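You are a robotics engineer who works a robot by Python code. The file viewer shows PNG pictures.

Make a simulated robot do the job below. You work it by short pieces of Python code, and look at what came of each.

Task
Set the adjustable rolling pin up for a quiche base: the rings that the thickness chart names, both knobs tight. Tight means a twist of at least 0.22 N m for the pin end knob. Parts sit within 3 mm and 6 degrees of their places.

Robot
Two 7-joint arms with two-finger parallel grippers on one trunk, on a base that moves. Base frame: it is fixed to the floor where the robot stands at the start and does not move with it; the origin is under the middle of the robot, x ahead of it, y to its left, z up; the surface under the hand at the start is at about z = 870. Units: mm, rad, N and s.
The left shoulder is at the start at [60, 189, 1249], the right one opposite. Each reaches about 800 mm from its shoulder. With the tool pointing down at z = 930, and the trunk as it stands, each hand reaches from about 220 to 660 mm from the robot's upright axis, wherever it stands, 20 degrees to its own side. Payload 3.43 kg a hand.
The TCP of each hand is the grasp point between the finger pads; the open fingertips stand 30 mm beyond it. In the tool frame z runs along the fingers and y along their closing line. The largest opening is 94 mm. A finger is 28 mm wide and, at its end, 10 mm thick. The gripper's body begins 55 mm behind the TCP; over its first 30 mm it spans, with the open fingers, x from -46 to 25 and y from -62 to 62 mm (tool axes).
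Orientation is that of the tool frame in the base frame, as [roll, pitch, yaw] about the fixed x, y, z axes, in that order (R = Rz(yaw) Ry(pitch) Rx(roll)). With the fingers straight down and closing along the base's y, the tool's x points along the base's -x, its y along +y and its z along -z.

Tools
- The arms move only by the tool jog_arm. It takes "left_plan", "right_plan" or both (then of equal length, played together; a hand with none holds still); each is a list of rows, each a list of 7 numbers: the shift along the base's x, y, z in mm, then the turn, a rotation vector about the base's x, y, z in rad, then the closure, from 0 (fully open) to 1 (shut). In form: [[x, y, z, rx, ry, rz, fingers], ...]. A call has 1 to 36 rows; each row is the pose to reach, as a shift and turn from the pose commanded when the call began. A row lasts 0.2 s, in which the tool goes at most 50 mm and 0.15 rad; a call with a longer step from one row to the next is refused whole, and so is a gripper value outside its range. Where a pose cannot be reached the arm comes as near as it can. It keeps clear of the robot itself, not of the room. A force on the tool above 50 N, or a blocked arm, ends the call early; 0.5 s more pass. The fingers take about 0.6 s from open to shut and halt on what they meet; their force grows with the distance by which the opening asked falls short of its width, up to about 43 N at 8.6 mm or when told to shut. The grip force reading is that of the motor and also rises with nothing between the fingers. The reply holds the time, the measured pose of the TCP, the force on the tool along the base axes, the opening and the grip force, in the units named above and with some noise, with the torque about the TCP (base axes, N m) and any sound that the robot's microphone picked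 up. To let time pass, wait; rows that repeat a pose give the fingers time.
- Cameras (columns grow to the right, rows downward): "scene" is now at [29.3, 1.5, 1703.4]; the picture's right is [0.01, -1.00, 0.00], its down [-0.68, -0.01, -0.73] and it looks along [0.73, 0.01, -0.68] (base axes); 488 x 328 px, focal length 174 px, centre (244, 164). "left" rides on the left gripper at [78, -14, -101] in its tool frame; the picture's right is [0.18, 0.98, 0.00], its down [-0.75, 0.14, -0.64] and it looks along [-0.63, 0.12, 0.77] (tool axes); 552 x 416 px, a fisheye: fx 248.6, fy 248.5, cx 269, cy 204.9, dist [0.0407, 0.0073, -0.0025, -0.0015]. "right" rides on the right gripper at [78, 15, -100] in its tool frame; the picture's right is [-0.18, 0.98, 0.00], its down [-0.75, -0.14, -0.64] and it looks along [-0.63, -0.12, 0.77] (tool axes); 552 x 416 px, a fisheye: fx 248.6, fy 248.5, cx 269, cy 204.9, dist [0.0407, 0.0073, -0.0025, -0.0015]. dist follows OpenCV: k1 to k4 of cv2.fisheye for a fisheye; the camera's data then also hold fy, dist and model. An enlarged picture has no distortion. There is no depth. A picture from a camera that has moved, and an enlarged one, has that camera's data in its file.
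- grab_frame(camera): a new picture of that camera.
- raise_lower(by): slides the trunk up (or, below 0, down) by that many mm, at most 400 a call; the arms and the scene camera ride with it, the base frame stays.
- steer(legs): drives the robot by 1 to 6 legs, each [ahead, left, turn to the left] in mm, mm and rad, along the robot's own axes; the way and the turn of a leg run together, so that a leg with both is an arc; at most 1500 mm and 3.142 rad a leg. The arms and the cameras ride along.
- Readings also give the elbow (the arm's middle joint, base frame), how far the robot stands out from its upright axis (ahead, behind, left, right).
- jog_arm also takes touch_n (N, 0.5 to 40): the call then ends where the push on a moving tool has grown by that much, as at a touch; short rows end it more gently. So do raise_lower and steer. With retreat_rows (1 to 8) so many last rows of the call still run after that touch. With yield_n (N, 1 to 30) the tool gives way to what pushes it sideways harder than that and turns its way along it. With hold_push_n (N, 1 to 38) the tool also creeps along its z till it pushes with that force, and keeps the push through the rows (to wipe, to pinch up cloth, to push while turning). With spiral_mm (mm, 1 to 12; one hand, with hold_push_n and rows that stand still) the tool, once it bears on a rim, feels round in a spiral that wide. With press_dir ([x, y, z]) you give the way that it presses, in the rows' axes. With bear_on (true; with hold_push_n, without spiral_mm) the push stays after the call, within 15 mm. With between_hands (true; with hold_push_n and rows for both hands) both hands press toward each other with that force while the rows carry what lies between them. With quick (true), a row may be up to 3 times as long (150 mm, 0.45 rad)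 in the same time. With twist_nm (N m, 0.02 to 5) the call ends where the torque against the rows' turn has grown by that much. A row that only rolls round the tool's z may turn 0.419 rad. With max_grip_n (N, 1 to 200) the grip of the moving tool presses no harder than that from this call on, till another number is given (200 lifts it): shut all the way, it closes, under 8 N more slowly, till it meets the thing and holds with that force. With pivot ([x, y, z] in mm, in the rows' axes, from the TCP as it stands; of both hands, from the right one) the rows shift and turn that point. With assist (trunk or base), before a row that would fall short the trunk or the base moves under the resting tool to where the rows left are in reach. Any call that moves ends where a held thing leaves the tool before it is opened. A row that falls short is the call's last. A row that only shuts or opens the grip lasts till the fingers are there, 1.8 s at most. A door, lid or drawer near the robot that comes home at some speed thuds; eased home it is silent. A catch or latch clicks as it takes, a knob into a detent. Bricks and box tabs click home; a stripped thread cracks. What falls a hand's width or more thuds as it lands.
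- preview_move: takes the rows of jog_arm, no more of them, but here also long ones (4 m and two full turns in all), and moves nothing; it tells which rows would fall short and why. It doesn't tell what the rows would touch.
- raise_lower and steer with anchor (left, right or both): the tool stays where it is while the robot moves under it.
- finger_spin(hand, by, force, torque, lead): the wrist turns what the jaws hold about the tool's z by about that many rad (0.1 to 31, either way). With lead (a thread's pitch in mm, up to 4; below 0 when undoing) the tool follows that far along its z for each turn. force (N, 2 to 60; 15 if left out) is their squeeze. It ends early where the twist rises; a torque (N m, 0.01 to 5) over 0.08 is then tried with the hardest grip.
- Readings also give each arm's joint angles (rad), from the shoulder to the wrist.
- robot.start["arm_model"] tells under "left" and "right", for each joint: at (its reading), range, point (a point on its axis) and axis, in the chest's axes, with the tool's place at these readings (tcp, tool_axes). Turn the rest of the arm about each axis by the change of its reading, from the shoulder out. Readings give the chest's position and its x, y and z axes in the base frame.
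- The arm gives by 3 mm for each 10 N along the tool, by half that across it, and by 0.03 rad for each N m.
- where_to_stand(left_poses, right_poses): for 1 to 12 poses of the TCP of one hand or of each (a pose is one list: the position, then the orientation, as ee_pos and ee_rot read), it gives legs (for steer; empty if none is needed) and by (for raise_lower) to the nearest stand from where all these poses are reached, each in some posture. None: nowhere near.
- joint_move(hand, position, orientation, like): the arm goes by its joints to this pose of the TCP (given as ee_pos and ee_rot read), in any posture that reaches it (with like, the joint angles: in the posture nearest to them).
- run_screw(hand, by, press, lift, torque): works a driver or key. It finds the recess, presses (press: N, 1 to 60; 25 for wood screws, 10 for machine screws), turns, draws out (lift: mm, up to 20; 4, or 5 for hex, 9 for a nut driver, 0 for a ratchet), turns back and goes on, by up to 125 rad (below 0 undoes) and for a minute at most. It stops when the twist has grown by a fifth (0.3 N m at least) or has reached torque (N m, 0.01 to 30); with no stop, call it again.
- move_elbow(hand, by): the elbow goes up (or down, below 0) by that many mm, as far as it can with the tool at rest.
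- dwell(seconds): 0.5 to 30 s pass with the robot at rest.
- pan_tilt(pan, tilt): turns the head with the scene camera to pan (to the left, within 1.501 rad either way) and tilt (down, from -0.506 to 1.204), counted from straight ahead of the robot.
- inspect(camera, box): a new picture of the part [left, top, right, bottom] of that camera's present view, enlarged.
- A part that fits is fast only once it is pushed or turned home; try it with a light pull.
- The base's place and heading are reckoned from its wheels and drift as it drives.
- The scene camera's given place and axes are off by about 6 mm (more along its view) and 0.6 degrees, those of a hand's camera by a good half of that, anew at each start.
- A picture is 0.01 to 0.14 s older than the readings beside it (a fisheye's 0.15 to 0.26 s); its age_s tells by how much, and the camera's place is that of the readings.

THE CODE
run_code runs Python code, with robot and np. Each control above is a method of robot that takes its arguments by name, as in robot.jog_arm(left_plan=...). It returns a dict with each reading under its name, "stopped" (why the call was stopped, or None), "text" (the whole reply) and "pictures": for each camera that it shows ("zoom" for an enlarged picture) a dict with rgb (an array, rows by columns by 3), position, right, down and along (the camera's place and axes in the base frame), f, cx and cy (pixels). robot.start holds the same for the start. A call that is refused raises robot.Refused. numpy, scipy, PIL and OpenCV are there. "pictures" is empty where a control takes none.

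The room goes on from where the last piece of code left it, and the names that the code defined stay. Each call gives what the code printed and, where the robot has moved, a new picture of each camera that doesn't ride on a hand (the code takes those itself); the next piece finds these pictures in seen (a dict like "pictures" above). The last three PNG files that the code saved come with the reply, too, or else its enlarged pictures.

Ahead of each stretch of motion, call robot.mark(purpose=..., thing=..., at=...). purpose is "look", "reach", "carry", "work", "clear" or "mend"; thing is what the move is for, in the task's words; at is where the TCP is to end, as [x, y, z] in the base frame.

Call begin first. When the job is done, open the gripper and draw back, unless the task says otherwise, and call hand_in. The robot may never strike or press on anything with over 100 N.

Request:
begin()

```text
The code runs in /workdir/runs/start0.
clock: 0.0
left_ee_pos: [456.3, 231.8, 1082.8]
left_ee_rot: [3.141, -0.001, -3.141]
left_force: [-0.2, 0.3, 0.3]
left_torque: [0.02, -0.02, -0.04]
left_opening: 94.0
left_grip_force: 0.1
left_joint angles: [0.108, 0.442, 0.335, 1.703, 0.0, 0.66, -0.108]
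left_elbow: [261.3, 211.2, 1480.6]
right_ee_pos: [331.0, -114.5, 1147.2]
right_ee_rot: [3.142, -0.002, 3.141]
right_force: [0.2, 0.2, 0.9]
right_torque: [-0.02, 0.01, -0.04]
right_opening: 94.0
right_grip_force: 0.1
right_joint angles: [-0.269, 0.045, 0.272, 2.183, 0.0, 0.641, 0.269]
right_elbow: [146.9, -164.5, 1546.5]
trunk travel left (down, up): [-821.0, 169.0]
robot x, y, heading: [0.9, -0.6, 0.004]
stands out: [503.0, 230.0, 294.0, 269.0]
chest position: [2.0, -0.3, 1249.4]
chest axes: [[1.0, 0.0, -0.0013], [0.0, 1.0, -0.0003], [0.0013, 0.0003, 1.0]]
head pan, tilt: [0.01, 0.752]
at 0 s; pictures: scene
```

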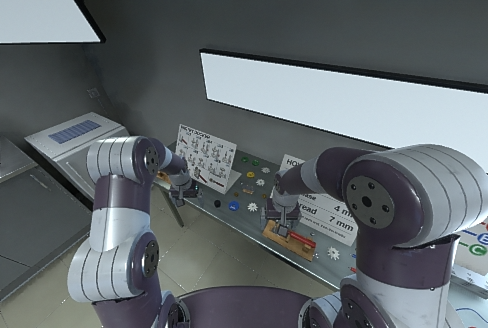

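```python
from PIL import Image
import cv2
print(robot.start.keys())
print(robot.start['arm_model'])
def save(p,name,s=1):
    im=Image.fromarray(np.asarray(p['rgb']).astype(np.uint8))
    if s!=1: im=im.resize((int(im.width*s),int(im.height*s)),Image.LANCZOS)
    im.save(name)
r=robot.inspect(camera='scene',box=[150,100,400,300]); print(r['text']); p=r['pictures']['zoom']; print({k:v for k,v in p.items() if k!='rgb'},p['rgb'].shape); save(p,'a.png')
r=robot.grab_frame(camera='left'); pl=r['pictures']['left']; save(pl,'b.png',2); print({k:v for k,v in pl.items() if k!='rgb'})
r=robot.grab_frame(camera='right'); pr=r['pictures']['right']; save(pr,'c.png',2); print({k:v for k,v in pr.items() if k!='rgb'})
```

```text
dict_keys(['stopped', 'text', 'clock', 'left_ee_pos', 'left_ee_rot', 'left_force', 'left_torque', 'left_opening', 'left_grip_force', 'left_joint angles', 'left_elbow', 'right_ee_pos', 'right_ee_rot', 'right_force', 'right_torque', 'right_opening', 'right_grip_force', 'right_joint angles', 'right_elbow', 'trunk travel left (down, up)', 'robot x, y, heading', 'stands out', 'chest position', 'chest axes', 'head pan, tilt', 'pictures', 'arm_model'])
{'left': {'at': [0.10838, 0.44139, 0.33563, 1.70396, 0.0, 0.66008, -0.10838], 'range': [[-2.25147, 2.25147], [-0.31416, 2.70526], [-0.45379, 1.65806], [0.03491, 2.56563], [-2.86234, 2.86234], [-2.00713, 0.95993], [-3.00197, 3.00197]], 'point': [[58.4, 188.5, -99.5], [58.3, 188.4, 0.5], [125.6, 195.7, 144.2], [260.7, 210.4, 233.2], [340.8, 219.2, 186.3], [453.1, 231.4, 41.2], [453.3, 231.4, -28.8]], 'axis': [[-0.0013, -0.0003, 1.0], [-0.1082, 0.9941, 0.0002], [-0.1082, 0.9941, 0.0002], [-0.1082, 0.9941, 0.0002], [-0.611, -0.0666, 0.7888], [-0.1082, 0.9941, 0.0002], [-0.0018, -0.0004, 1.0]], 'slides': [False, False, False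, False, False, False, False], 'tcp': [453.5, 231.5, -163.8], 'tool_axes': [[-1.0, 0.0001, -0.0018], [0.0, 1.0, 0.0004], [0.0018, 0.0004, -1.0]]}, 'right': {'at': [-0.26808, 0.04503, 0.27175, 2.18323, -0.00017, 0.64141, 0.26826], 'range': [[-2.25147, 2.25147], [-0.31416, 2.70526], [-0.45379, 1.65806], [0.03491, 2.56563], [-2.86234, 2.86234], [-2.00713, 0.95993], [-3.00197, 3.00197]], 'point': [[58.4, -189.2, -99.6], [58.3, -189.2, 0.4], [65.0, -187.4, 159.0], [144.3, -165.6, 299.2], [221.1, -144.5, 250.7], [327.4, -115.3, 103.5], [327.5, -115.3, 33.5]], 'axis': [[0.0013, 0.0003, -1.0], [-0.265, 0.9643, -0.0001], [-0.265, 0.9643, -0.0001], [-0.265, 0.9643, -0.0001], [0.5782, 0.1588, -0.8003], [-0.2651, 0.9642, -0.0002], [0.0016, 0.0002, -1.0]], 'slides': [False, False, False, False, False, False, False], 'tcp': [327.7, -115.2, -101.5], 'tool_axes': [[-1.0, -0.0001, -0.0016], [-0.0001, 1.0, 0.0002], [0.0016, 0.0002, -1.0]]}}
1.64 times; it has an f, cx and cy of its own
{'position': array([2.9300e+01, 1.5000e+00, 1.7034e+03]), 'right': array([ 1.100e-02, -9.999e-01,  3.000e-04]), 'down': array([-0.6845, -0.0078, -0.7289]), 'along': array([ 0.7289,  0.0078, -0.6846]), 'f': 284.8, 'cx': 193.2, 'cy': 105.0, 'age_s': 0.049} (328, 488, 3)
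{'position': array([ 380.3,  218.4, 1184.4]), 'right': array([-1.865e-01,  9.824e-01, -1.000e-04]), 'down': array([0.7542, 0.1432, 0.6409]), 'along': array([ 0.6296,  0.1195, -0.7677]), 'f': 248.6, 'cx': 269.0, 'cy': 204.9, 'fy': 248.5, 'dist': array([ 0.0407,  0.0073, -0.0025, -0.0015]), 'model': 'fisheye', 'age_s': 0.211}
{'position': array([ 252. , -100.8, 1247.4]), 'right': array([1.842e-01, 9.829e-01, 9.000e-04]), 'down': array([ 0.7539, -0.1419,  0.6414]), 'along': array([ 0.6306, -0.1174, -0.7671]), 'f': 248.6, 'cx': 269.0, 'cy': 204.9, 'fy': 248.5, 'dist': array([ 0.0407,  0.0073, -0.0025, -0.0015]), 'model': 'fisheye', 'age_s': 0.195}
at 0 s; pictures: a.png, b.png, c.png
```

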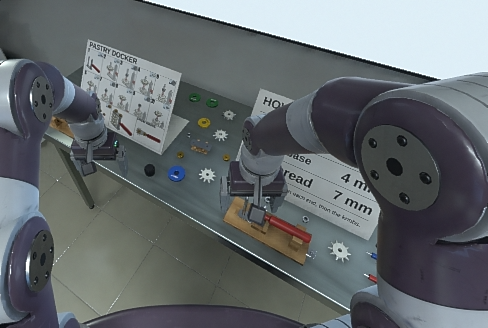

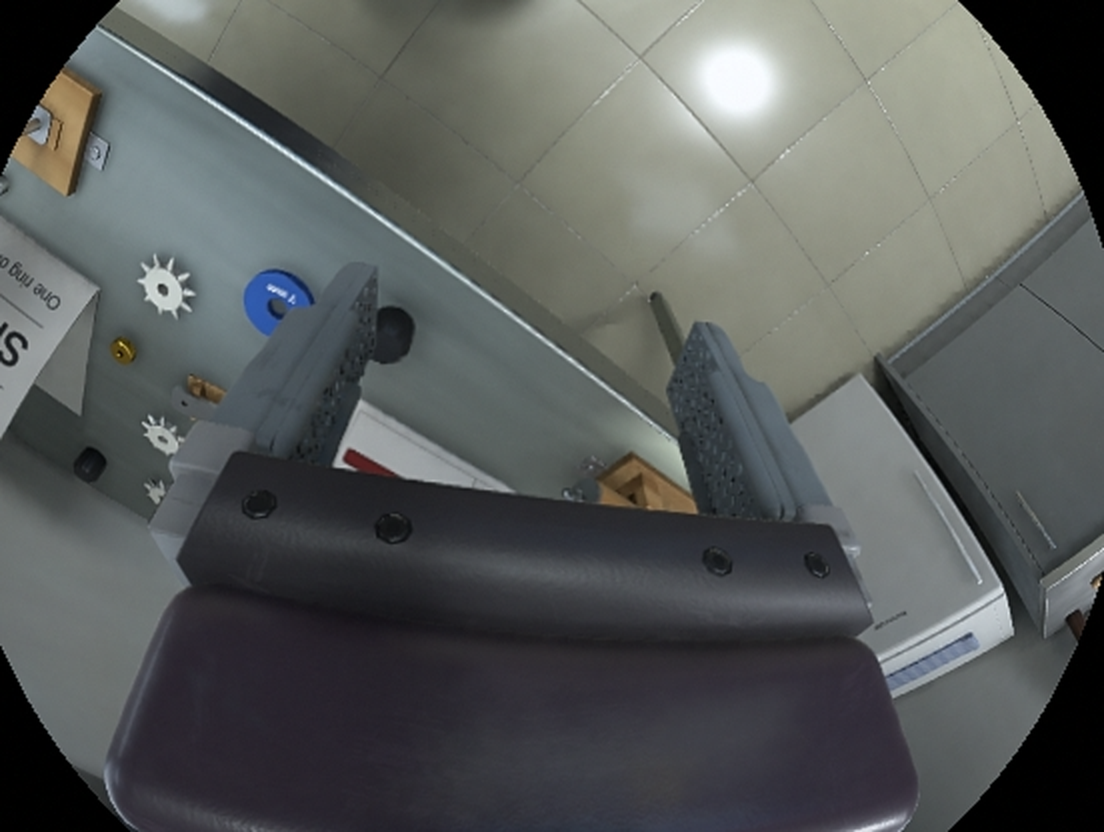

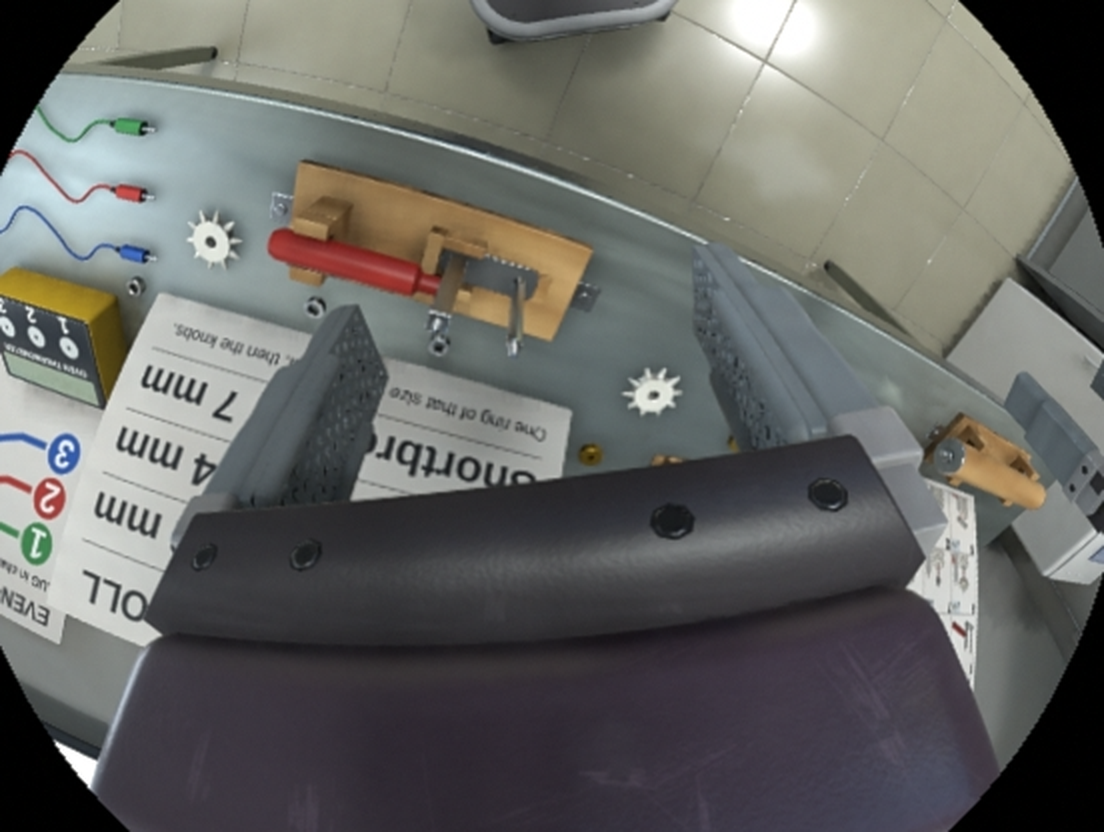

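```python
def zoom(cam,box,name,s=2):
    r=robot.inspect(camera=cam,box=box); p=r['pictures']['zoom']; save(p,name,s); return p
z1=zoom('right',[440,180,552,290],'a.png')
z2=zoom('scene',[205,145,295,220],'b.png')
z3=zoom('scene',[270,145,370,250],'c.png')
```

```text
at 0 s; pictures: a.png, b.png, c.png
```

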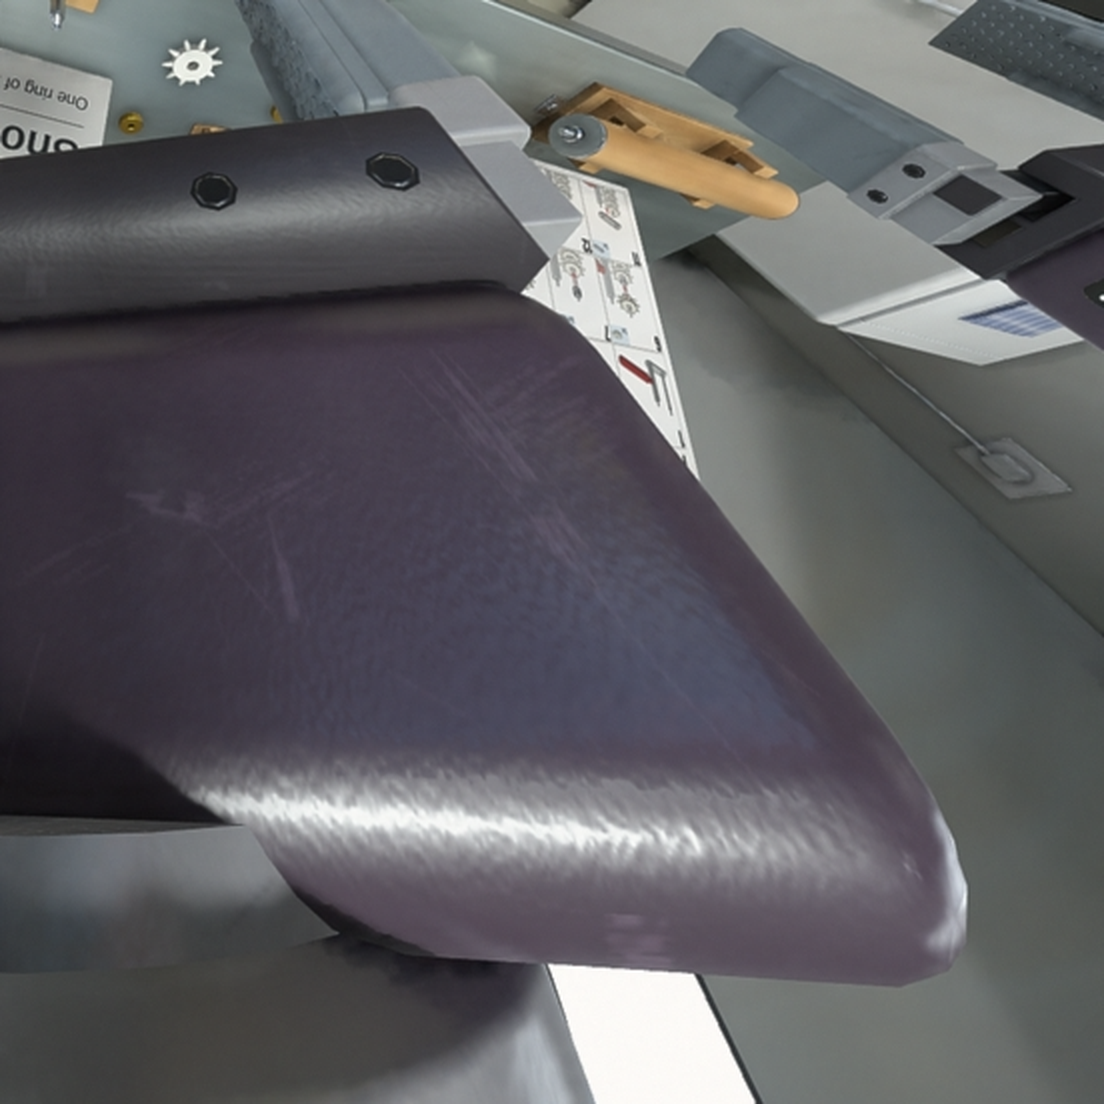

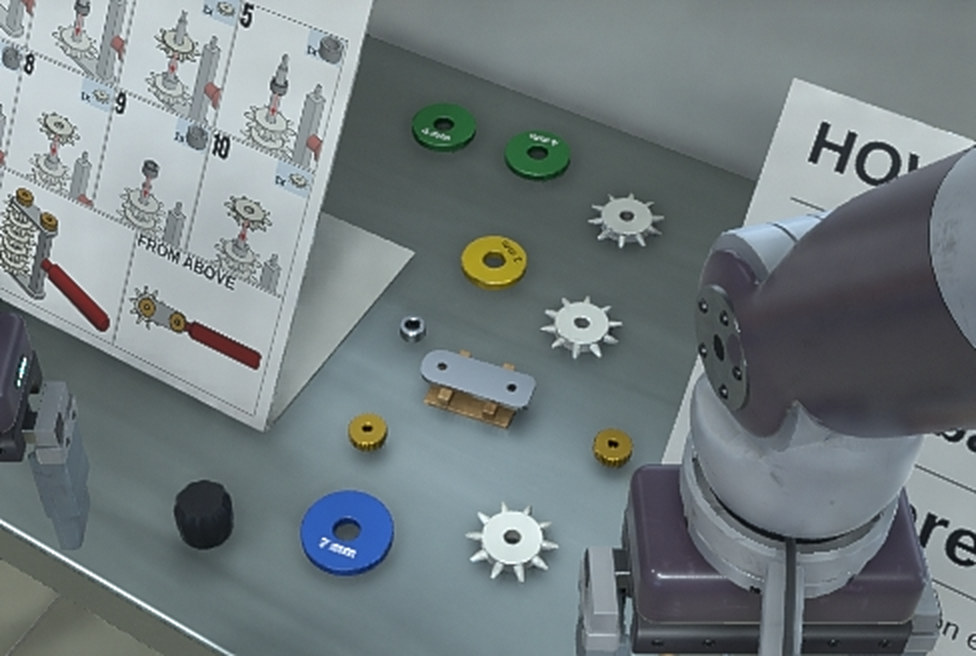

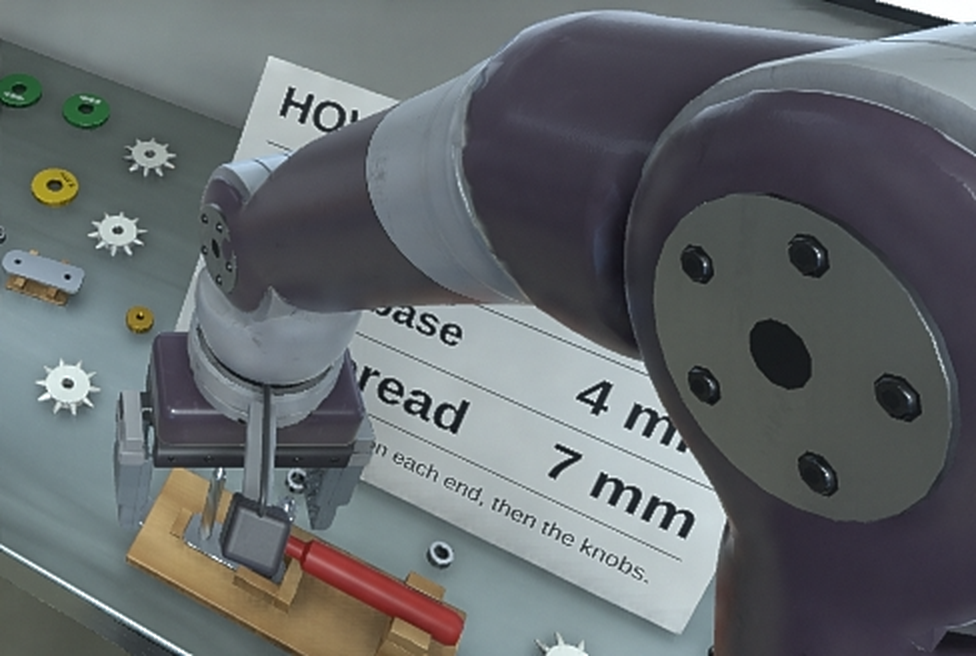

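```python
z1=zoom('right',[455,200,525,265],'a.png')
z4=zoom('scene',[135,145,215,215],'b.png')
z5=zoom('left',[0,100,220,290],'c.png')
```

```text
at 0 s; pictures: a.png, b.png, c.png
```

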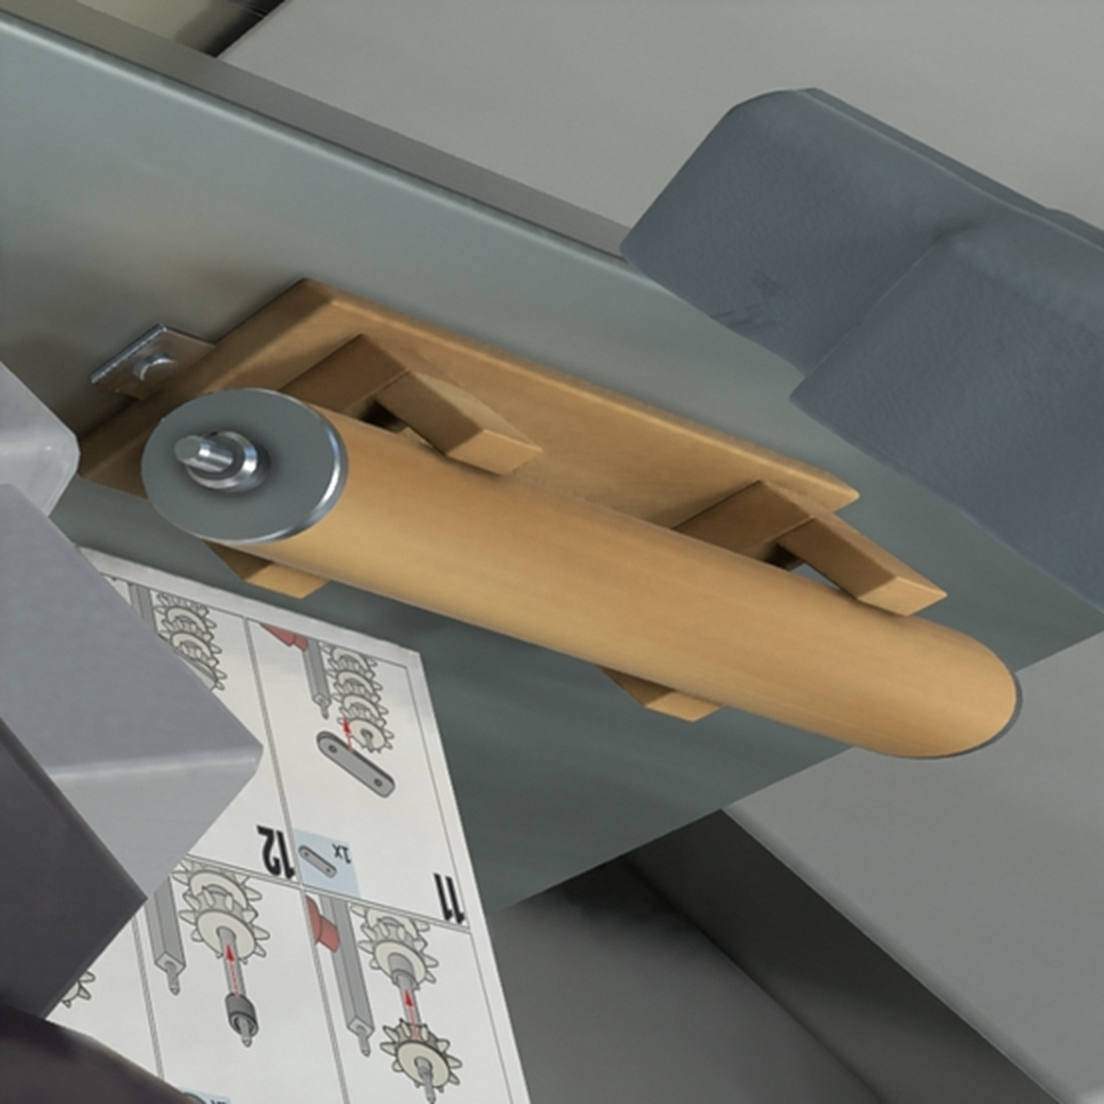

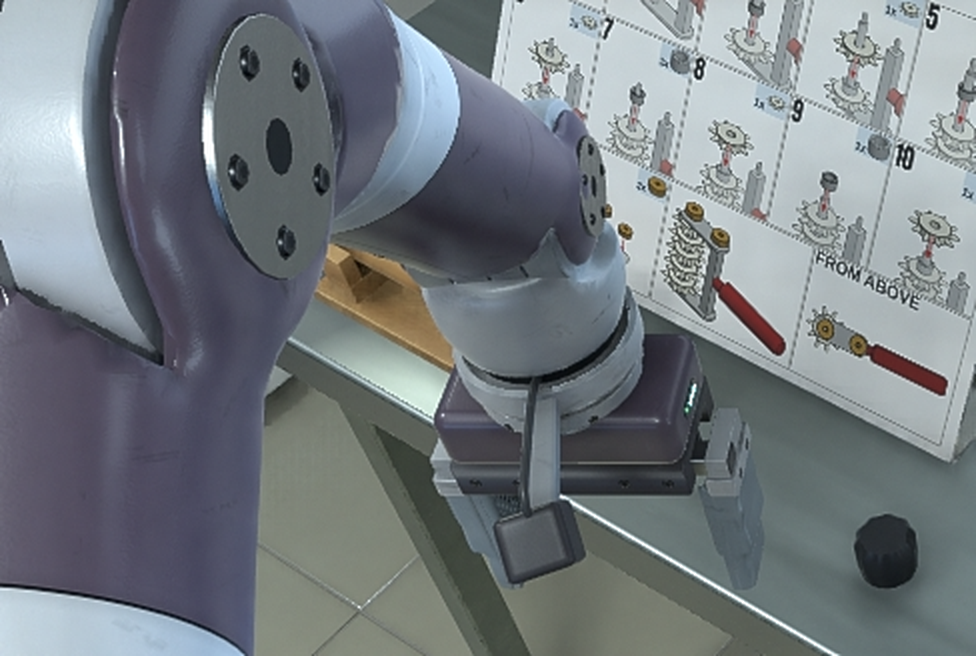

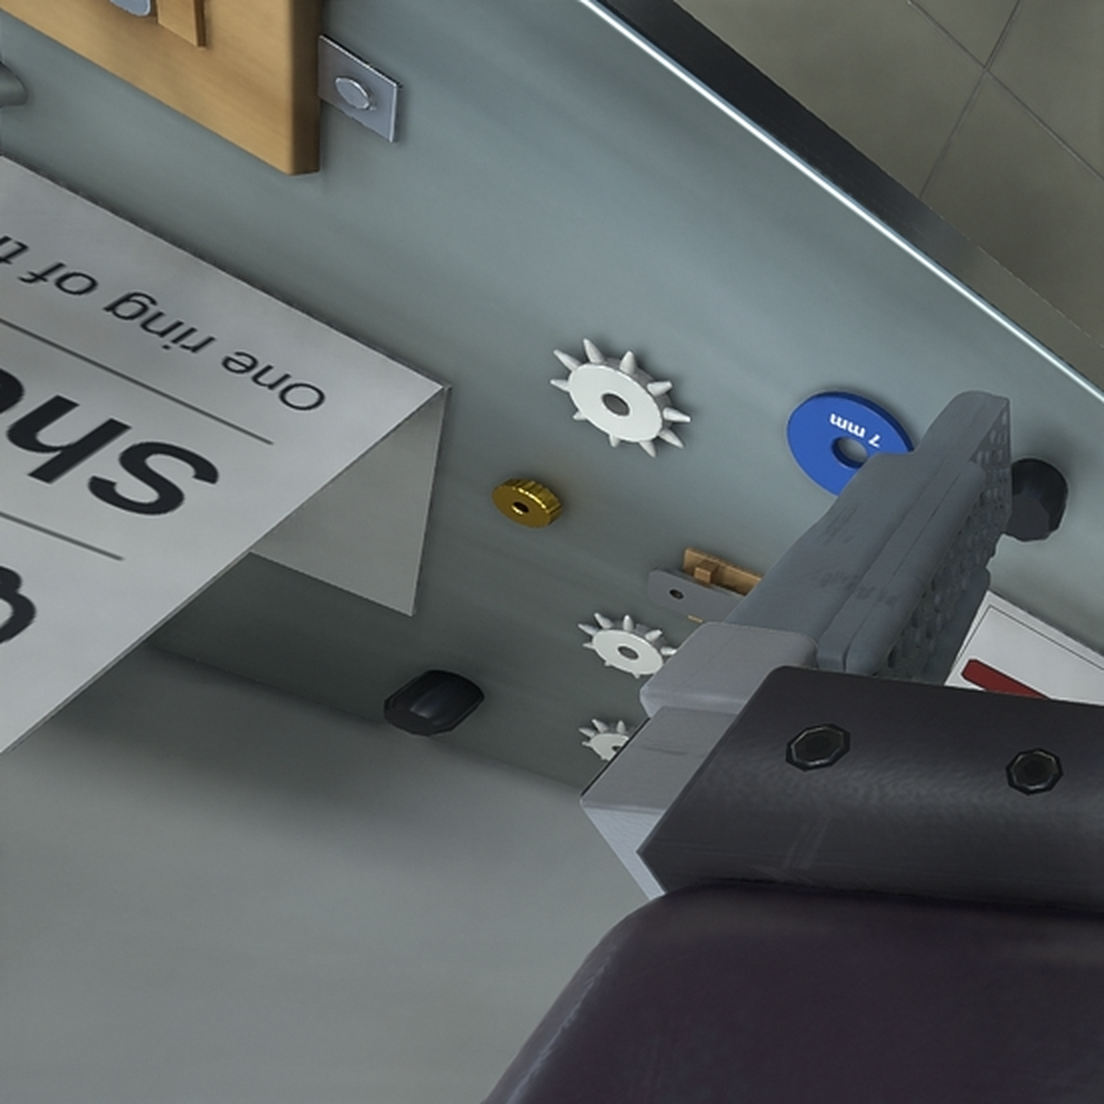

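```python
from scipy.spatial.transform import Rotation as Rot
np.set_printoptions(precision=2,suppress=True,linewidth=160)
def ray(p,u,v,s=2):
    u=(u+0.5)/s-0.5; v=(v+0.5)/s-0.5
    if p.get('model')=='fisheye':
        K=np.array([[p['f'],0,p['cx']],[0,p['fy'],p['cy']],[0,0,1.]])
        x,y=cv2.fisheye.undistortPoints(np.array([[[u,v]]],float),K,np.array(p['dist']))[0,0]
    else:
        x=(u-p['cx'])/p['f']; y=(v-p['cy'])/p['f']
    d=np.array(p['along'])+x*np.array(p['right'])+y*np.array(p['down'])
    return np.array(p['position'],float),d/np.linalg.norm(d)
def onz(p,u,v,z,s=2):
    o,d=ray(p,u,v,s); return o+d*(z-o[2])/d[2]
def tri(rays):
    A=np.zeros((3,3));b=np.zeros(3)
    for o,d in rays:
        M=np.eye(3)-np.outer(d,d);A+=M;b+=M@o
    x=np.linalg.solve(A,b)
    return x,[round(float(np.linalg.norm(np.cross(x-o,d))),2) for o,d in rays]
def proj(p,X,s=2):
    X=np.atleast_2d(X)-np.array(p['position'])
    c=np.stack([X@np.array(p['right']),X@np.array(p['down']),X@np.array(p['along'])],1)
    if p.get('model')=='fisheye':
        K=np.array([[p['f'],0,p['cx']],[0,p['fy'],p['cy']],[0,0,1.]])
        uv=cv2.fisheye.distortPoints((c[:,:2]/c[:,2:]).reshape(-1,1,2),K,np.array(p['dist'])).reshape(-1,2)
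    else:
        uv=c[:,:2]/c[:,2:]*p['f']+[p['cx'],p['cy']]
    return (uv+0.5)*s-0.5
print('star',tri([ray(z2,512,537),ray(z5,616,404)]))
print('blue',tri([ray(z2,347,528),ray(z5,851,453)]))
print('star2',tri([ray(z2,581,323),ray(z5,629,653)]))
print('brass',tri([ray(z2,612,443),ray(z5,521,508)]))
for n,(u,v) in dict(g1=(443,124),g2=(537,153),y=(493,259),knob1=(204,530),star3=(626,215),chartcorner=(265,431),chartback=(414,253),edge1=(0,522),edge2=(235,655),back1=(368,35),back2=(755,180)).items():
    print(n,onz(z2,u,v,875 if n in('g1','g2','y','star3') else 870))
print('knob2',onz(z5,450,697,870),onz(z5,415,715,898))
print('chart2 corner',onz(z5,448,386,870),onz(z5,413,614,870))
print('cradle',onz(z1,305,280,882),onz(z1,858,492,882),onz(z1,150,365,873))
print('cradle',onz(z4,320,290,882),onz(z4,445,365,882))
print('edge',onz(z1,0,25,870),onz(z1,800,375,870),onz(z1,500,910,870),onz(z1,1100,635,870))
```

```text
star (array([560.1 , -40.08, 887.87]), [1.11, 1.11])
blue (array([565.01,  62.82, 888.96]), [0.89, 0.89])
star2 (array([732.37, -93.57, 890.06]), [2.45, 2.45])
brass (array([ 628.86, -107.25,  891.09]), [2.05, 2.05])
g1 [962.58   5.84 875.  ]
g2 [928.32 -70.02 875.  ]
y [810.93 -32.74 875.  ]
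knob1 [576.06 155.48 870.  ]
star3 [ 858.61 -135.96  875.  ]
chartcorner [654.34 123.78 870.  ]
chartback [821.2   26.64 870.  ]
edge1 [580.57 287.05 870.  ]
edge2 [489.51 126.34 870.  ]
back1 [1085.76   72.98  870.  ]
back2 [ 904.07 -242.35  870.  ]
knob2 [ 821.51 -251.39  870.  ] [ 805.63 -241.19  898.  ]
chart2 corner [ 574.76 -130.71  870.  ] [ 740.95 -232.07  870.  ]
cradle [651.62 351.06 882.  ] [783.54 570.06 882.  ] [690.61 332.38 873.  ]
cradle [785.65 569.48 882.  ] [719.78 462.17 882.  ]
edge [552.57 243.59 870.  ] [736.26 536.64 870.  ] [1077.92  626.97  870.  ] [904.2  731.45 870.  ]
at 0 s; pictures: none, as the robot has not moved
```

```python
z6=zoom('right',[150,0,450,120],'a.png')
z7=zoom('scene',[165,110,255,200],'b.png')
z8=zoom('left',[100,0,420,200],'c.png')
```

```text
at 0 s; pictures: a.png, b.png, c.png
```

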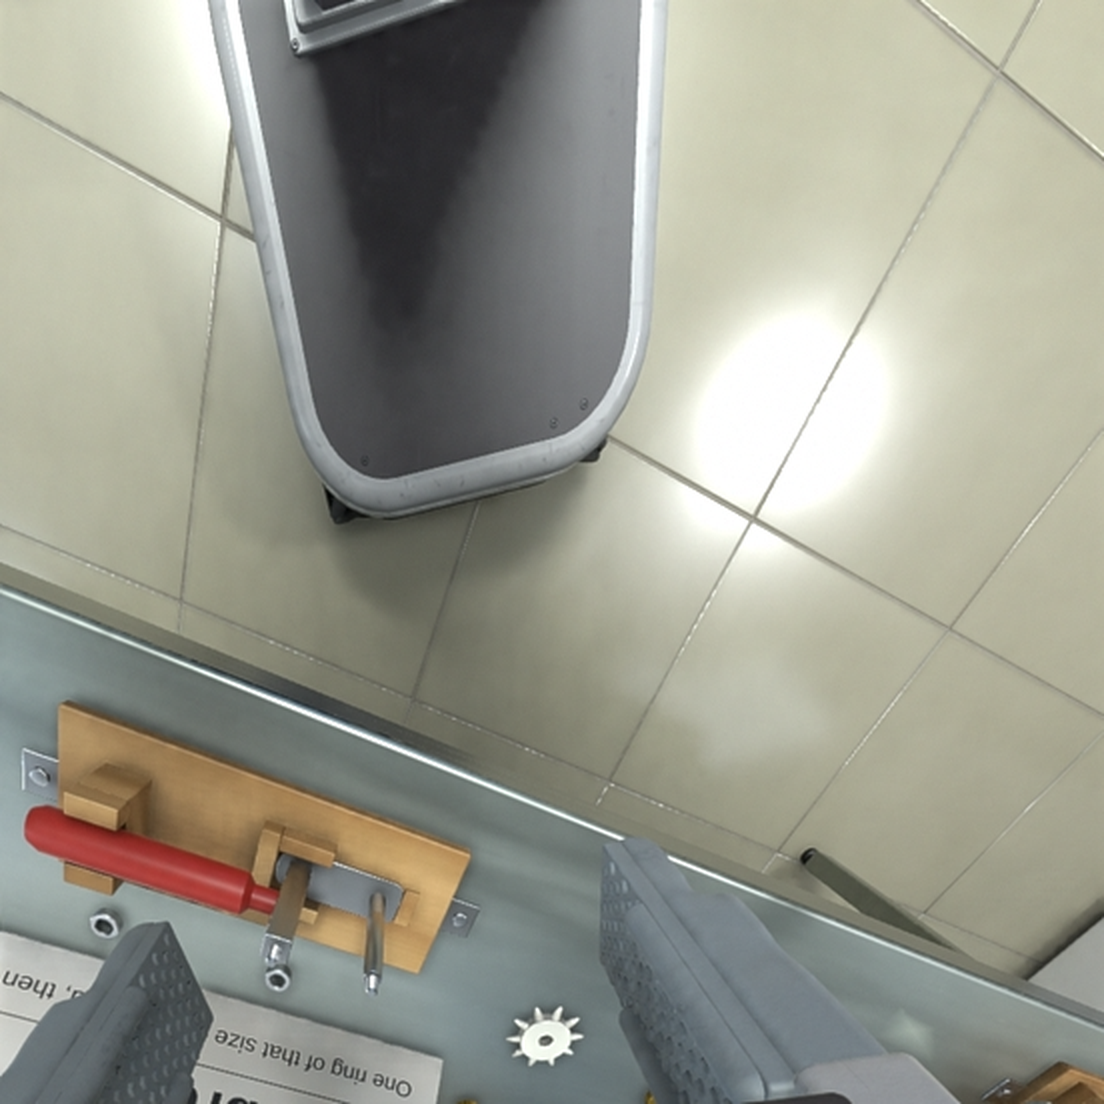

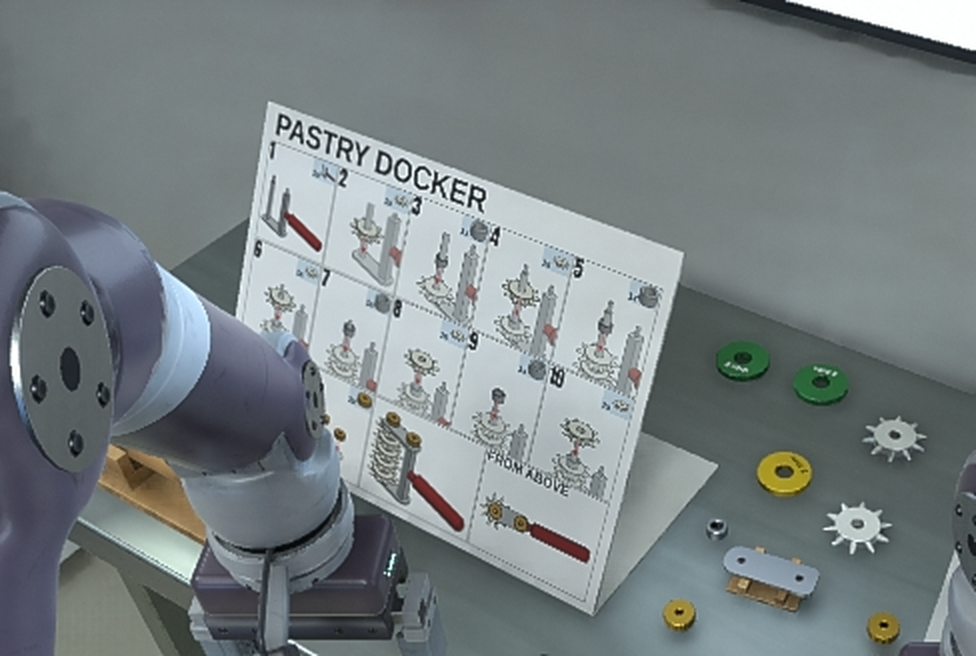

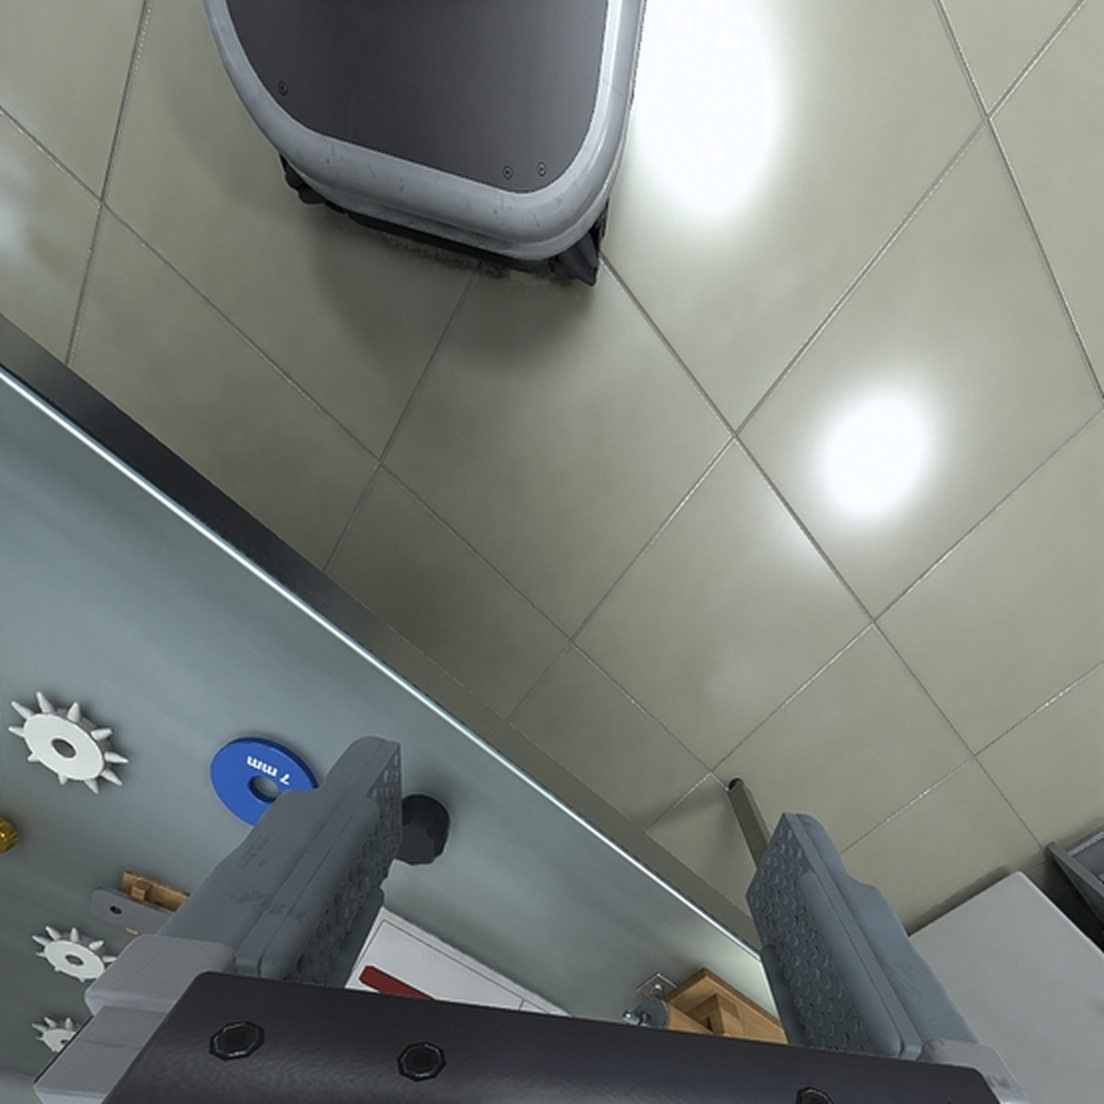

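```python
# bench edge from two cameras
def plane(p,a,b):
    o,d1=ray(p,*a);_,d2=ray(p,*b);n=np.cross(d1,d2);return o,n/np.linalg.norm(n)
for z in (865,870,875,880,885):
    e=[onz(z6,0,590,z),onz(z6,1100,1025,z),onz(z8,0,368,z),onz(z8,755,955,z),onz(z2,0,522,z),onz(z2,235,655,z)]
    th=np.arctan2(*(e[1]-e[0])[1::-1])-np.pi/2; th2=np.arctan2(*(e[3]-e[2])[1::-1])-np.pi/2
    U=np.array([np.cos(th),np.sin(th),0])
    print(z,th,th2,np.array([x@U for x in e]))
TH=-0.535
def Rz(a): return Rot.from_euler('z',a).as_matrix()
def B(x): return Rz(-TH)@np.array(x)
def W(x): return Rz(TH)@np.array(x,float)
print('star',tri([ray(z6,545,1041),ray(z5,616,404)]))
print('screw',tri([ray(z6,460,919),ray(z5,351,91)]))
print('chart corner',tri([ray(z6,442,1059),ray(z5,448,386)]))
print('basescrew',tri([ray(z6,584,404),ray(z8,542,168)]),tri([ray(z6,365,461),ray(z8,283,88)]))
print('leg',B(onz(z6,808,855,0)),B(onz(z8,733,783,0)),B(onz(pr,213,52,0)))
print('column',onz(z6,297,50,280),onz(z6,490,0,280),onz(z6,305,12,300))
print('stud tip',B(tri([ray(z1,185,446),ray(z8,626,1017)])[0]),tri([ray(z1,185,446),ray(z8,626,1017)]))
print('cradle corner',B(tri([ray(z1,330,297),ray(z8,704,972)])[0]))
a=B(onz(z7,595,614,875));b=B(onz(z7,718,466,875));print(a,b)
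um=(a[0]+b[0])/2
for px in [(683,253),(268,102)]:
    o,d=ray(z7,*px);o=B(o);d=B(d);print('top',o+d*(um-o[0])/d[0], o+d*(a[1]-o[1])/d[1])
a=B(onz(z5,448,386,875));b=B(onz(z5,413,614,875));print(a,b,B(onz(z3,680,632,875)))
um=(a[0]+b[0])/2
o,d=ray(z3,269,57);o=B(o);d=B(d);print('top',o+d*(um-o[0])/d[0], o+d*(a[1]-o[1])/d[1])
for n,(u,v) in dict(g1=(443,124),g2=(537,153),y=(493,259),knob1=(204,530),star3=(626,215),back1=(368,35),back2=(755,180)).items():
    print(n,B(onz(z2,u,v,882 if n in('g1','g2','y','star3') else 875)))
print('knob2',B(onz(z5,450,697,875)))
```

```text
865 -0.5325938644992338 -0.5438500669854844 [351.01 351.01 357.99 363.47 356.38 359.55]
870 -0.5325938644992341 -0.5438500669854844 [349.92 349.92 355.78 361.18 354.4  357.55]
875 -0.5325938644992341 -0.5438500669854844 [348.84 348.84 353.57 358.88 352.42 355.56]
880 -0.5325938644992338 -0.5438500669854844 [347.76 347.76 351.36 356.58 350.44 353.56]
885 -0.5325938644992338 -0.5438500669854842 [346.68 346.68 349.15 354.28 348.46 351.56]
star (array([561.35, -45.53, 878.9 ]), [2.51, 2.51])
screw (array([450.72, -97.69, 873.46]), [3.61, 3.61])
chart corner (array([ 570.88, -126.79,  871.52]), [2.57, 2.57])
basescrew (array([172.05, 126.12, 233.53]), [6.28, 6.28]) (array([ 171.09, -129.7 ,  232.3 ]), [5.88, 5.88])
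leg [ 437.88 1007.87    0.  ] [ 454.03 1004.56   -0.  ] [ 435.05 -755.45    0.  ]
column [ -90.62 -127.72  280.  ] [-82.9   39.04 280.  ] [ -98.96 -115.58  300.  ]
stud tip [423.91 593.92 927.51] (array([667.48, 294.81, 927.51]), [3.46, 3.46])
cradle corner [382.31 633.39 892.  ]
[497.77 436.87 875.  ] [688.93 438.97 875.  ]
top [ 593.35  403.77 1188.29] [ 641.94  436.87 1144.3 ]
top [ 593.35  796.81 1184.16] [ 331.02  436.87 1423.59]
[555.6  183.79 875.  ] [747.15 181.36 875.  ] [ 560.37 -236.94  875.  ]
top [ 651.37  175.38 1186.04] [ 684.49  183.79 1158.72]
g1 [818.33 491.73 882.  ]
g2 [827.46 409.7  882.  ]
y [708.48 382.17 882.  ]
knob1 [413.95 424.98 875.  ]
star3 [801.33 318.22 882.  ]
back1 [891.6  612.74 875.  ]
back2 [896.04 251.03 875.  ]
knob2 [825.04 205.43 875.  ]
at 0 s; pictures: none, as the robot has not moved
```

```python
from scipy.optimize import least_squares
AM=robot.start['arm_model']
def fk(h,q,pts=False):
    m=AM[h];R=np.eye(3);t=np.zeros(3);P=[]
    for i in range(7):
        a=np.array(m['axis'][i]);a=a/np.linalg.norm(a);p=np.array(m['point'][i])
        P.append(R@p+t)
        Ri=Rot.from_rotvec(a*(q[i]-m['at'][i])).as_matrix()
        t=R@(p-Ri@p)+t;R=R@Ri
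    x=R@np.array(m['tcp'])+t;Rt=R@np.array(m['tool_axes']).T
    return (x,Rt,np.array(P)) if pts else (x,Rt)
def ik(h,x,R,q0=None):
    m=AM[h];rg=np.array(m['range']);q0=np.array(m['at'] if q0 is None else q0,float)
    q0=np.clip(q0,rg[:,0]+0.031,rg[:,1]-0.031)
    def f(q):
        a,b=fk(h,q);return np.r_[a-x,300*Rot.from_matrix(b@R.T).as_rotvec(),1.0*(q-q0)]
    s=least_squares(f,q0,bounds=(rg[:,0]+0.03,rg[:,1]-0.03));return s.x,np.linalg.norm(s.fun[:6])
RD=np.diag([-1.,1,-1])
def down(yaw): return Rz(yaw)@RD
T=dict(g1=W([818,492,906]),g2=W([827,410,906]),k2=W([825,205,910]),k1=W([414,425,910]))
for ax in ([190,370],[200,380],[210,360]):
  for cz in (1300,1330):
    c=W([ax[0],ax[1],cz]);print(ax,cz,c)
    for n,x in T.items():
        q,e=ik('right',x-c,down(TH));print('  ',n,(x-c),q,round(e,1))
    q,e=ik('left',W([425,760,935])-c,down(TH+np.pi/2));print('   pin',q,round(e,1))
def rpy(R): return list(Rot.from_matrix(R).as_euler('xyz'))
r=robot.where_to_stand(left_poses=[list(W([425,760,935]))+rpy(down(TH+np.pi/2))],right_poses=[list(x)+rpy(down(TH)) for x in T.values()])
print(r['text'])
```

```text
[190, 370] 1300 [ 352.09  221.43 1300.  ]
   g1 [ 602.45 -215.23 -394.  ] [ 0.05  1.61 -0.06  0.74 -0.    0.85  0.49] 0.0
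   g2 [ 568.38 -290.36 -394.  ] [ 0.2   1.46  0.04  0.94 -0.    0.7   0.34] 0.0
   k2 [ 462.15 -465.69 -390.  ] [ 0.6   1.32  0.13  1.13 -0.    0.56 -0.06] 0.0
   k1 [ 220.74  -66.89 -390.  ] [-0.65  0.72  0.88  1.89 -0.   -0.34  1.18] 0.0
   pin [0.08 0.8  0.59 1.62 0.   0.12 0.95] 0.0
[190, 370] 1330 [ 352.09  221.43 1330.  ]
   g1 [ 602.45 -215.23 -424.  ] [ 0.05  1.77 -0.11  0.59 -0.    0.9   0.49] 0.1
   g2 [ 568.38 -290.36 -424.  ] [ 0.2   1.58  0.01  0.85 -0.    0.71  0.34] 0.0
   k2 [ 462.15 -465.69 -420.  ] [ 0.6   1.42  0.11  1.06 -0.    0.56 -0.06] 0.0
   k1 [ 220.74  -66.89 -420.  ] [-0.65  0.85  0.87  1.81 -0.   -0.38  1.18] 0.0
   pin [0.08 0.9  0.59 1.56 0.   0.09 0.95] 0.0
[200, 380] 1300 [ 365.79  224.93 1300.  ]
   g1 [ 588.75 -218.73 -394.  ] [ 0.06  1.52 -0.    0.86 -0.    0.76  0.48] 0.0
   g2 [ 554.68 -293.86 -394.  ] [ 0.21  1.4   0.08  1.02 -0.    0.64  0.33] 0.0
   k2 [ 448.45 -469.2  -390.  ] [ 0.62  1.29  0.16  1.17 -0.    0.53 -0.09] 0.0
   k1 [ 207.04  -70.39 -390.  ] [-0.67  0.7   0.92  1.9  -0.   -0.38  1.21] 0.0
   pin [0.07 0.78 0.62 1.67 0.01 0.08 0.96] 0.0
[200, 380] 1330 [ 365.79  224.93 1330.  ]
   g1 [ 588.75 -218.73 -424.  ] [ 0.06  1.65 -0.04  0.75 -0.    0.78  0.48] 0.0
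   g2 [ 554.68 -293.86 -424.  ] [ 0.21  1.51  0.05  0.94 -0.    0.64  0.33] 0.0
   k2 [ 448.45 -469.2  -420.  ] [ 0.62  1.39  0.14  1.1  -0.    0.52 -0.09] 0.0
   k1 [ 207.04  -70.39 -420.  ] [-0.67  0.83  0.91  1.82 -0.   -0.42  1.21] 0.0
   pin [0.07 0.99 0.41 1.74 0.54 0.   0.43] 0.0
[210, 360] 1300 [ 364.2   202.63 1300.  ]
   g1 [ 590.34 -196.43 -394.  ] [ 0.01  1.53 -0.    0.85 -0.    0.77  0.52] 0.0
   g2 [ 556.28 -271.56 -394.  ] [ 0.16  1.39  0.09  1.04 -0.    0.63  0.37] 0.0
   k2 [ 450.04 -446.89 -390.  ] [ 0.58  1.25  0.19  1.23 -0.    0.48 -0.05] 0.0
   k1 [ 208.63  -48.09 -390.  ] [-0.75  0.72  0.87  1.89 -0.   -0.34  1.29] 0.0
   pin [0.14 0.79 0.61 1.65 0.   0.09 0.89] 0.0
[210, 360] 1330 [ 364.2   202.63 1330.  ]
   g1 [ 590.34 -196.43 -424.  ] [ 0.01  1.65 -0.04  0.74 -0.    0.79  0.52] 0.0
   g2 [ 556.28 -271.56 -424.  ] [ 0.16  1.5   0.06  0.96 -0.    0.63  0.37] 0.0
   k2 [ 450.04 -446.89 -420.  ] [ 0.58  1.35  0.17  1.16 -0.    0.47 -0.05] 0.0
   k1 [ 208.63  -48.09 -420.  ] [-0.75  0.85  0.86  1.81 -0.   -0.37  1.29] 0.0
   pin [0.14 0.89 0.61 1.59 0.01 0.06 0.89] 0.1
legs: [[375.0, 75.0, 0.0], [0.0, 0.0, 0.262]]
by: 0.0
at 0 s; pictures: scene
```

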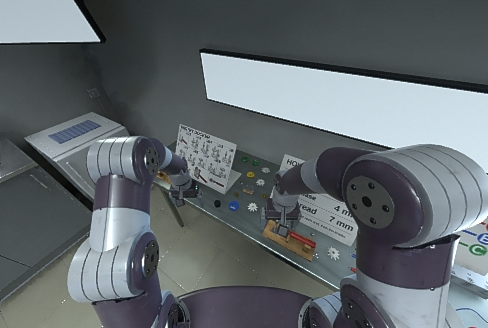

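```python
print('near cap',B(onz(z1,240,465,925)),'far end',B(onz(z1,960,690,925)))
c=np.array([356,140,90.]);hd=0.15
def rel(x,R): 
    return list(Rz(-hd)@(np.array(x)-c))+rpy(Rz(-hd)@R)
def horiz(az,up=1):
    z=np.array([np.cos(az),np.sin(az),0]);x=np.array([0,0,up*1.]);return np.stack([x,np.cross(z,x),z],1)
A=W([440,520,1085]);print(A,rel(A,RD))
for n,x in T.items():
    for yaw in (TH,0.3):
        r=robot.where_to_stand(right_poses=[rel(x,down(yaw))]);print(n,yaw,r['text'].replace('\n',' '))
for z in (1250,1300,1330):
    r=robot.where_to_stand(right_poses=[rel([A[0],A[1],z],down(0))]);print(z,r['text'].replace('\n',' '),ik('right',Rz(-hd)@(np.array([A[0],A[1],z-1249])-c),down(0)))
for az in (TH-np.pi/2,-1.7,-1.4,-1.1,-0.8):
    for up in (1,-1):
        r=robot.where_to_stand(left_poses=[rel(A,horiz(az,up))]);print(az,up,r['text'].replace('\n',' '),ik('left',Rz(-hd)@(A-c-[0,0,1249]),Rz(-hd)@horiz(az,up),[0,.5,.5,1.7,-1.,-1.3,0]),ik('left',Rz(-hd)@(A-c-[0,0,1249]),Rz(-hd)@horiz(az,up),[0,.5,.5,1.7,1.,-1.3,0]))
```

```text
near cap [421.91 614.64 925.  ] far end [417.   931.25 925.  ]
[ 643.64  223.01 1085.  ] [np.float64(296.810504417439), np.float64(39.09380367015361), np.float64(995.0000000000002), np.float64(-3.1415926535897927), np.float64(0.0), np.float64(2.991592653589793)]
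g1 -0.535 legs: [[75.0, 0.0, 0.0]] by: -100.0
g1 0.3 legs: [[75.0, 0.0, 0.0]] by: -100.0
g2 -0.535 legs: [[75.0, 0.0, 0.0]] by: 0.0
g2 0.3 legs: [[75.0, 0.0, 0.0]] by: 0.0
k2 -0.535 legs: [] by: 0.0
k2 0.3 legs: [] by: 0.0
k1 -0.535 legs: [] by: 0.0
k1 0.3 legs: [] by: 0.0
1250 legs: [] by: 0.0 (array([-0.76,  0.18,  0.22,  2.  ,  0.  ,  0.75,  0.76]), np.float64(0.005413666104594105))
1300 legs: [] by: 0.0 (array([-0.76,  0.12,  0.15,  1.96,  0.  ,  0.92,  0.76]), np.float64(0.005468921201769043))
1330 legs: [] by: 100.0 (array([-0.76,  0.25, -0.21,  2.14,  0.  ,  0.93,  0.76]), np.float64(14.35662084902866))
code8:16: UserWarning: Gimbal lock detected. Setting third angle to zero since it is not possible to uniquely determine all angles.
  r=robot.where_to_stand(left_poses=[rel(A,horiz(az,up))]);print(az,up,r['text'].replace('\n',' '),ik('left',Rz(-hd)@(A-c-[0,0,1249]),Rz(-hd)@horiz(az,up),[0,.5,.5,1.7,-1.,-1.3,0]),ik('left',Rz(-hd)@(A-c-[0,0,1249]),Rz(-hd)@horiz(az,up),[0,.5,.5,1.7,1.,-1.3,0]))
-2.1057963267948967 1 legs: [] by: 0.0 (array([ 0.02,  1.02,  0.87,  1.03, -2.27, -1.71, -2.97]), np.float64(0.014254681865871878)) (array([ 0.15,  1.34, -0.21,  2.37,  0.98,  0.93, -0.34]), np.float64(164.51289723254035))
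-2.1057963267948967 -1 legs: [] by: 0.0 (array([ 0.02,  1.18,  0.5 ,  1.34, -2.28, -1.65,  0.09]), np.float64(0.00784121705885068)) (array([ 0.82,  0.86,  1.63,  0.37,  2.83, -1.98, -0.11]), np.float64(355.7185478729999))
-1.7 1 legs: [] by: 0.0 (array([ 0.16,  0.7 ,  1.46,  0.79, -2.  , -1.65, -2.97]), np.float64(0.021002892630824645)) (array([ 0.47,  1.43, -0.21,  2.5 ,  1.13,  0.93, -0.55]), np.float64(151.93552045340562))
-1.7 -1 legs: [] by: 0.0 (array([ 0.16,  1.07,  0.65,  1.52, -2.01, -1.53, -0.09]), np.float64(0.006093998297127537)) (array([ 0.16,  1.08,  0.64,  1.53, -2.01, -1.53, -0.09]), np.float64(0.013668716173106665))
-1.4 1 legs: [] by: 0.0 (array([ 0.22,  0.58,  1.63,  0.81, -1.81, -1.6 , -2.97]), np.float64(22.82995303908614)) (array([-0.11, -0.13,  1.63,  1.45,  1.67,  0.93,  0.21]), np.float64(190.40186042496256))
-1.4 -1 legs: [] by: 0.0 (array([ 0.23,  1.01,  0.79,  1.62, -1.77, -1.51, -0.27]), np.float64(0.005437163435818473)) (array([ 0.23,  1.02,  0.77,  1.64, -1.77, -1.51, -0.28]), np.float64(0.014519404339725603))
-1.1 1 legs: [] by: 0.0 (array([ 0.26,  0.52,  1.63,  0.95, -1.6 , -1.56, -2.97]), np.float64(62.346290848833014)) (array([-0.13, -0.28,  1.63,  1.59,  1.94,  0.93,  0.22]), np.float64(179.39762426279788))
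-1.1 -1 legs: [] by: 0.0 (array([ 0.25,  0.97,  0.95,  1.68, -1.51, -1.6 , -0.46]), np.float64(0.005608403891753177)) (array([ 0.25,  0.96,  0.96,  1.67, -1.51, -1.6 , -0.45]), np.float64(0.016117219893625943))
-0.8 1 legs: [] by: 0.0 (array([ 0.21,  0.42,  1.63,  1.13, -1.31, -1.53, -2.97]), np.float64(101.62154778201247)) (array([-0.18, -0.28,  1.63,  1.62,  2.28,  0.93,  0.16]), np.float64(176.66990839475852))
-0.8 -1 legs: [] by: 0.0 (array([ 0.14,  0.95,  1.13,  1.69, -1.17, -1.84, -0.57]), np.float64(0.006325733511119537)) (array([ 0.14,  0.88,  1.23,  1.62, -1.16, -1.83, -0.53]), np.float64(0.01987423282920299))
at 0 s; pictures: scene
```

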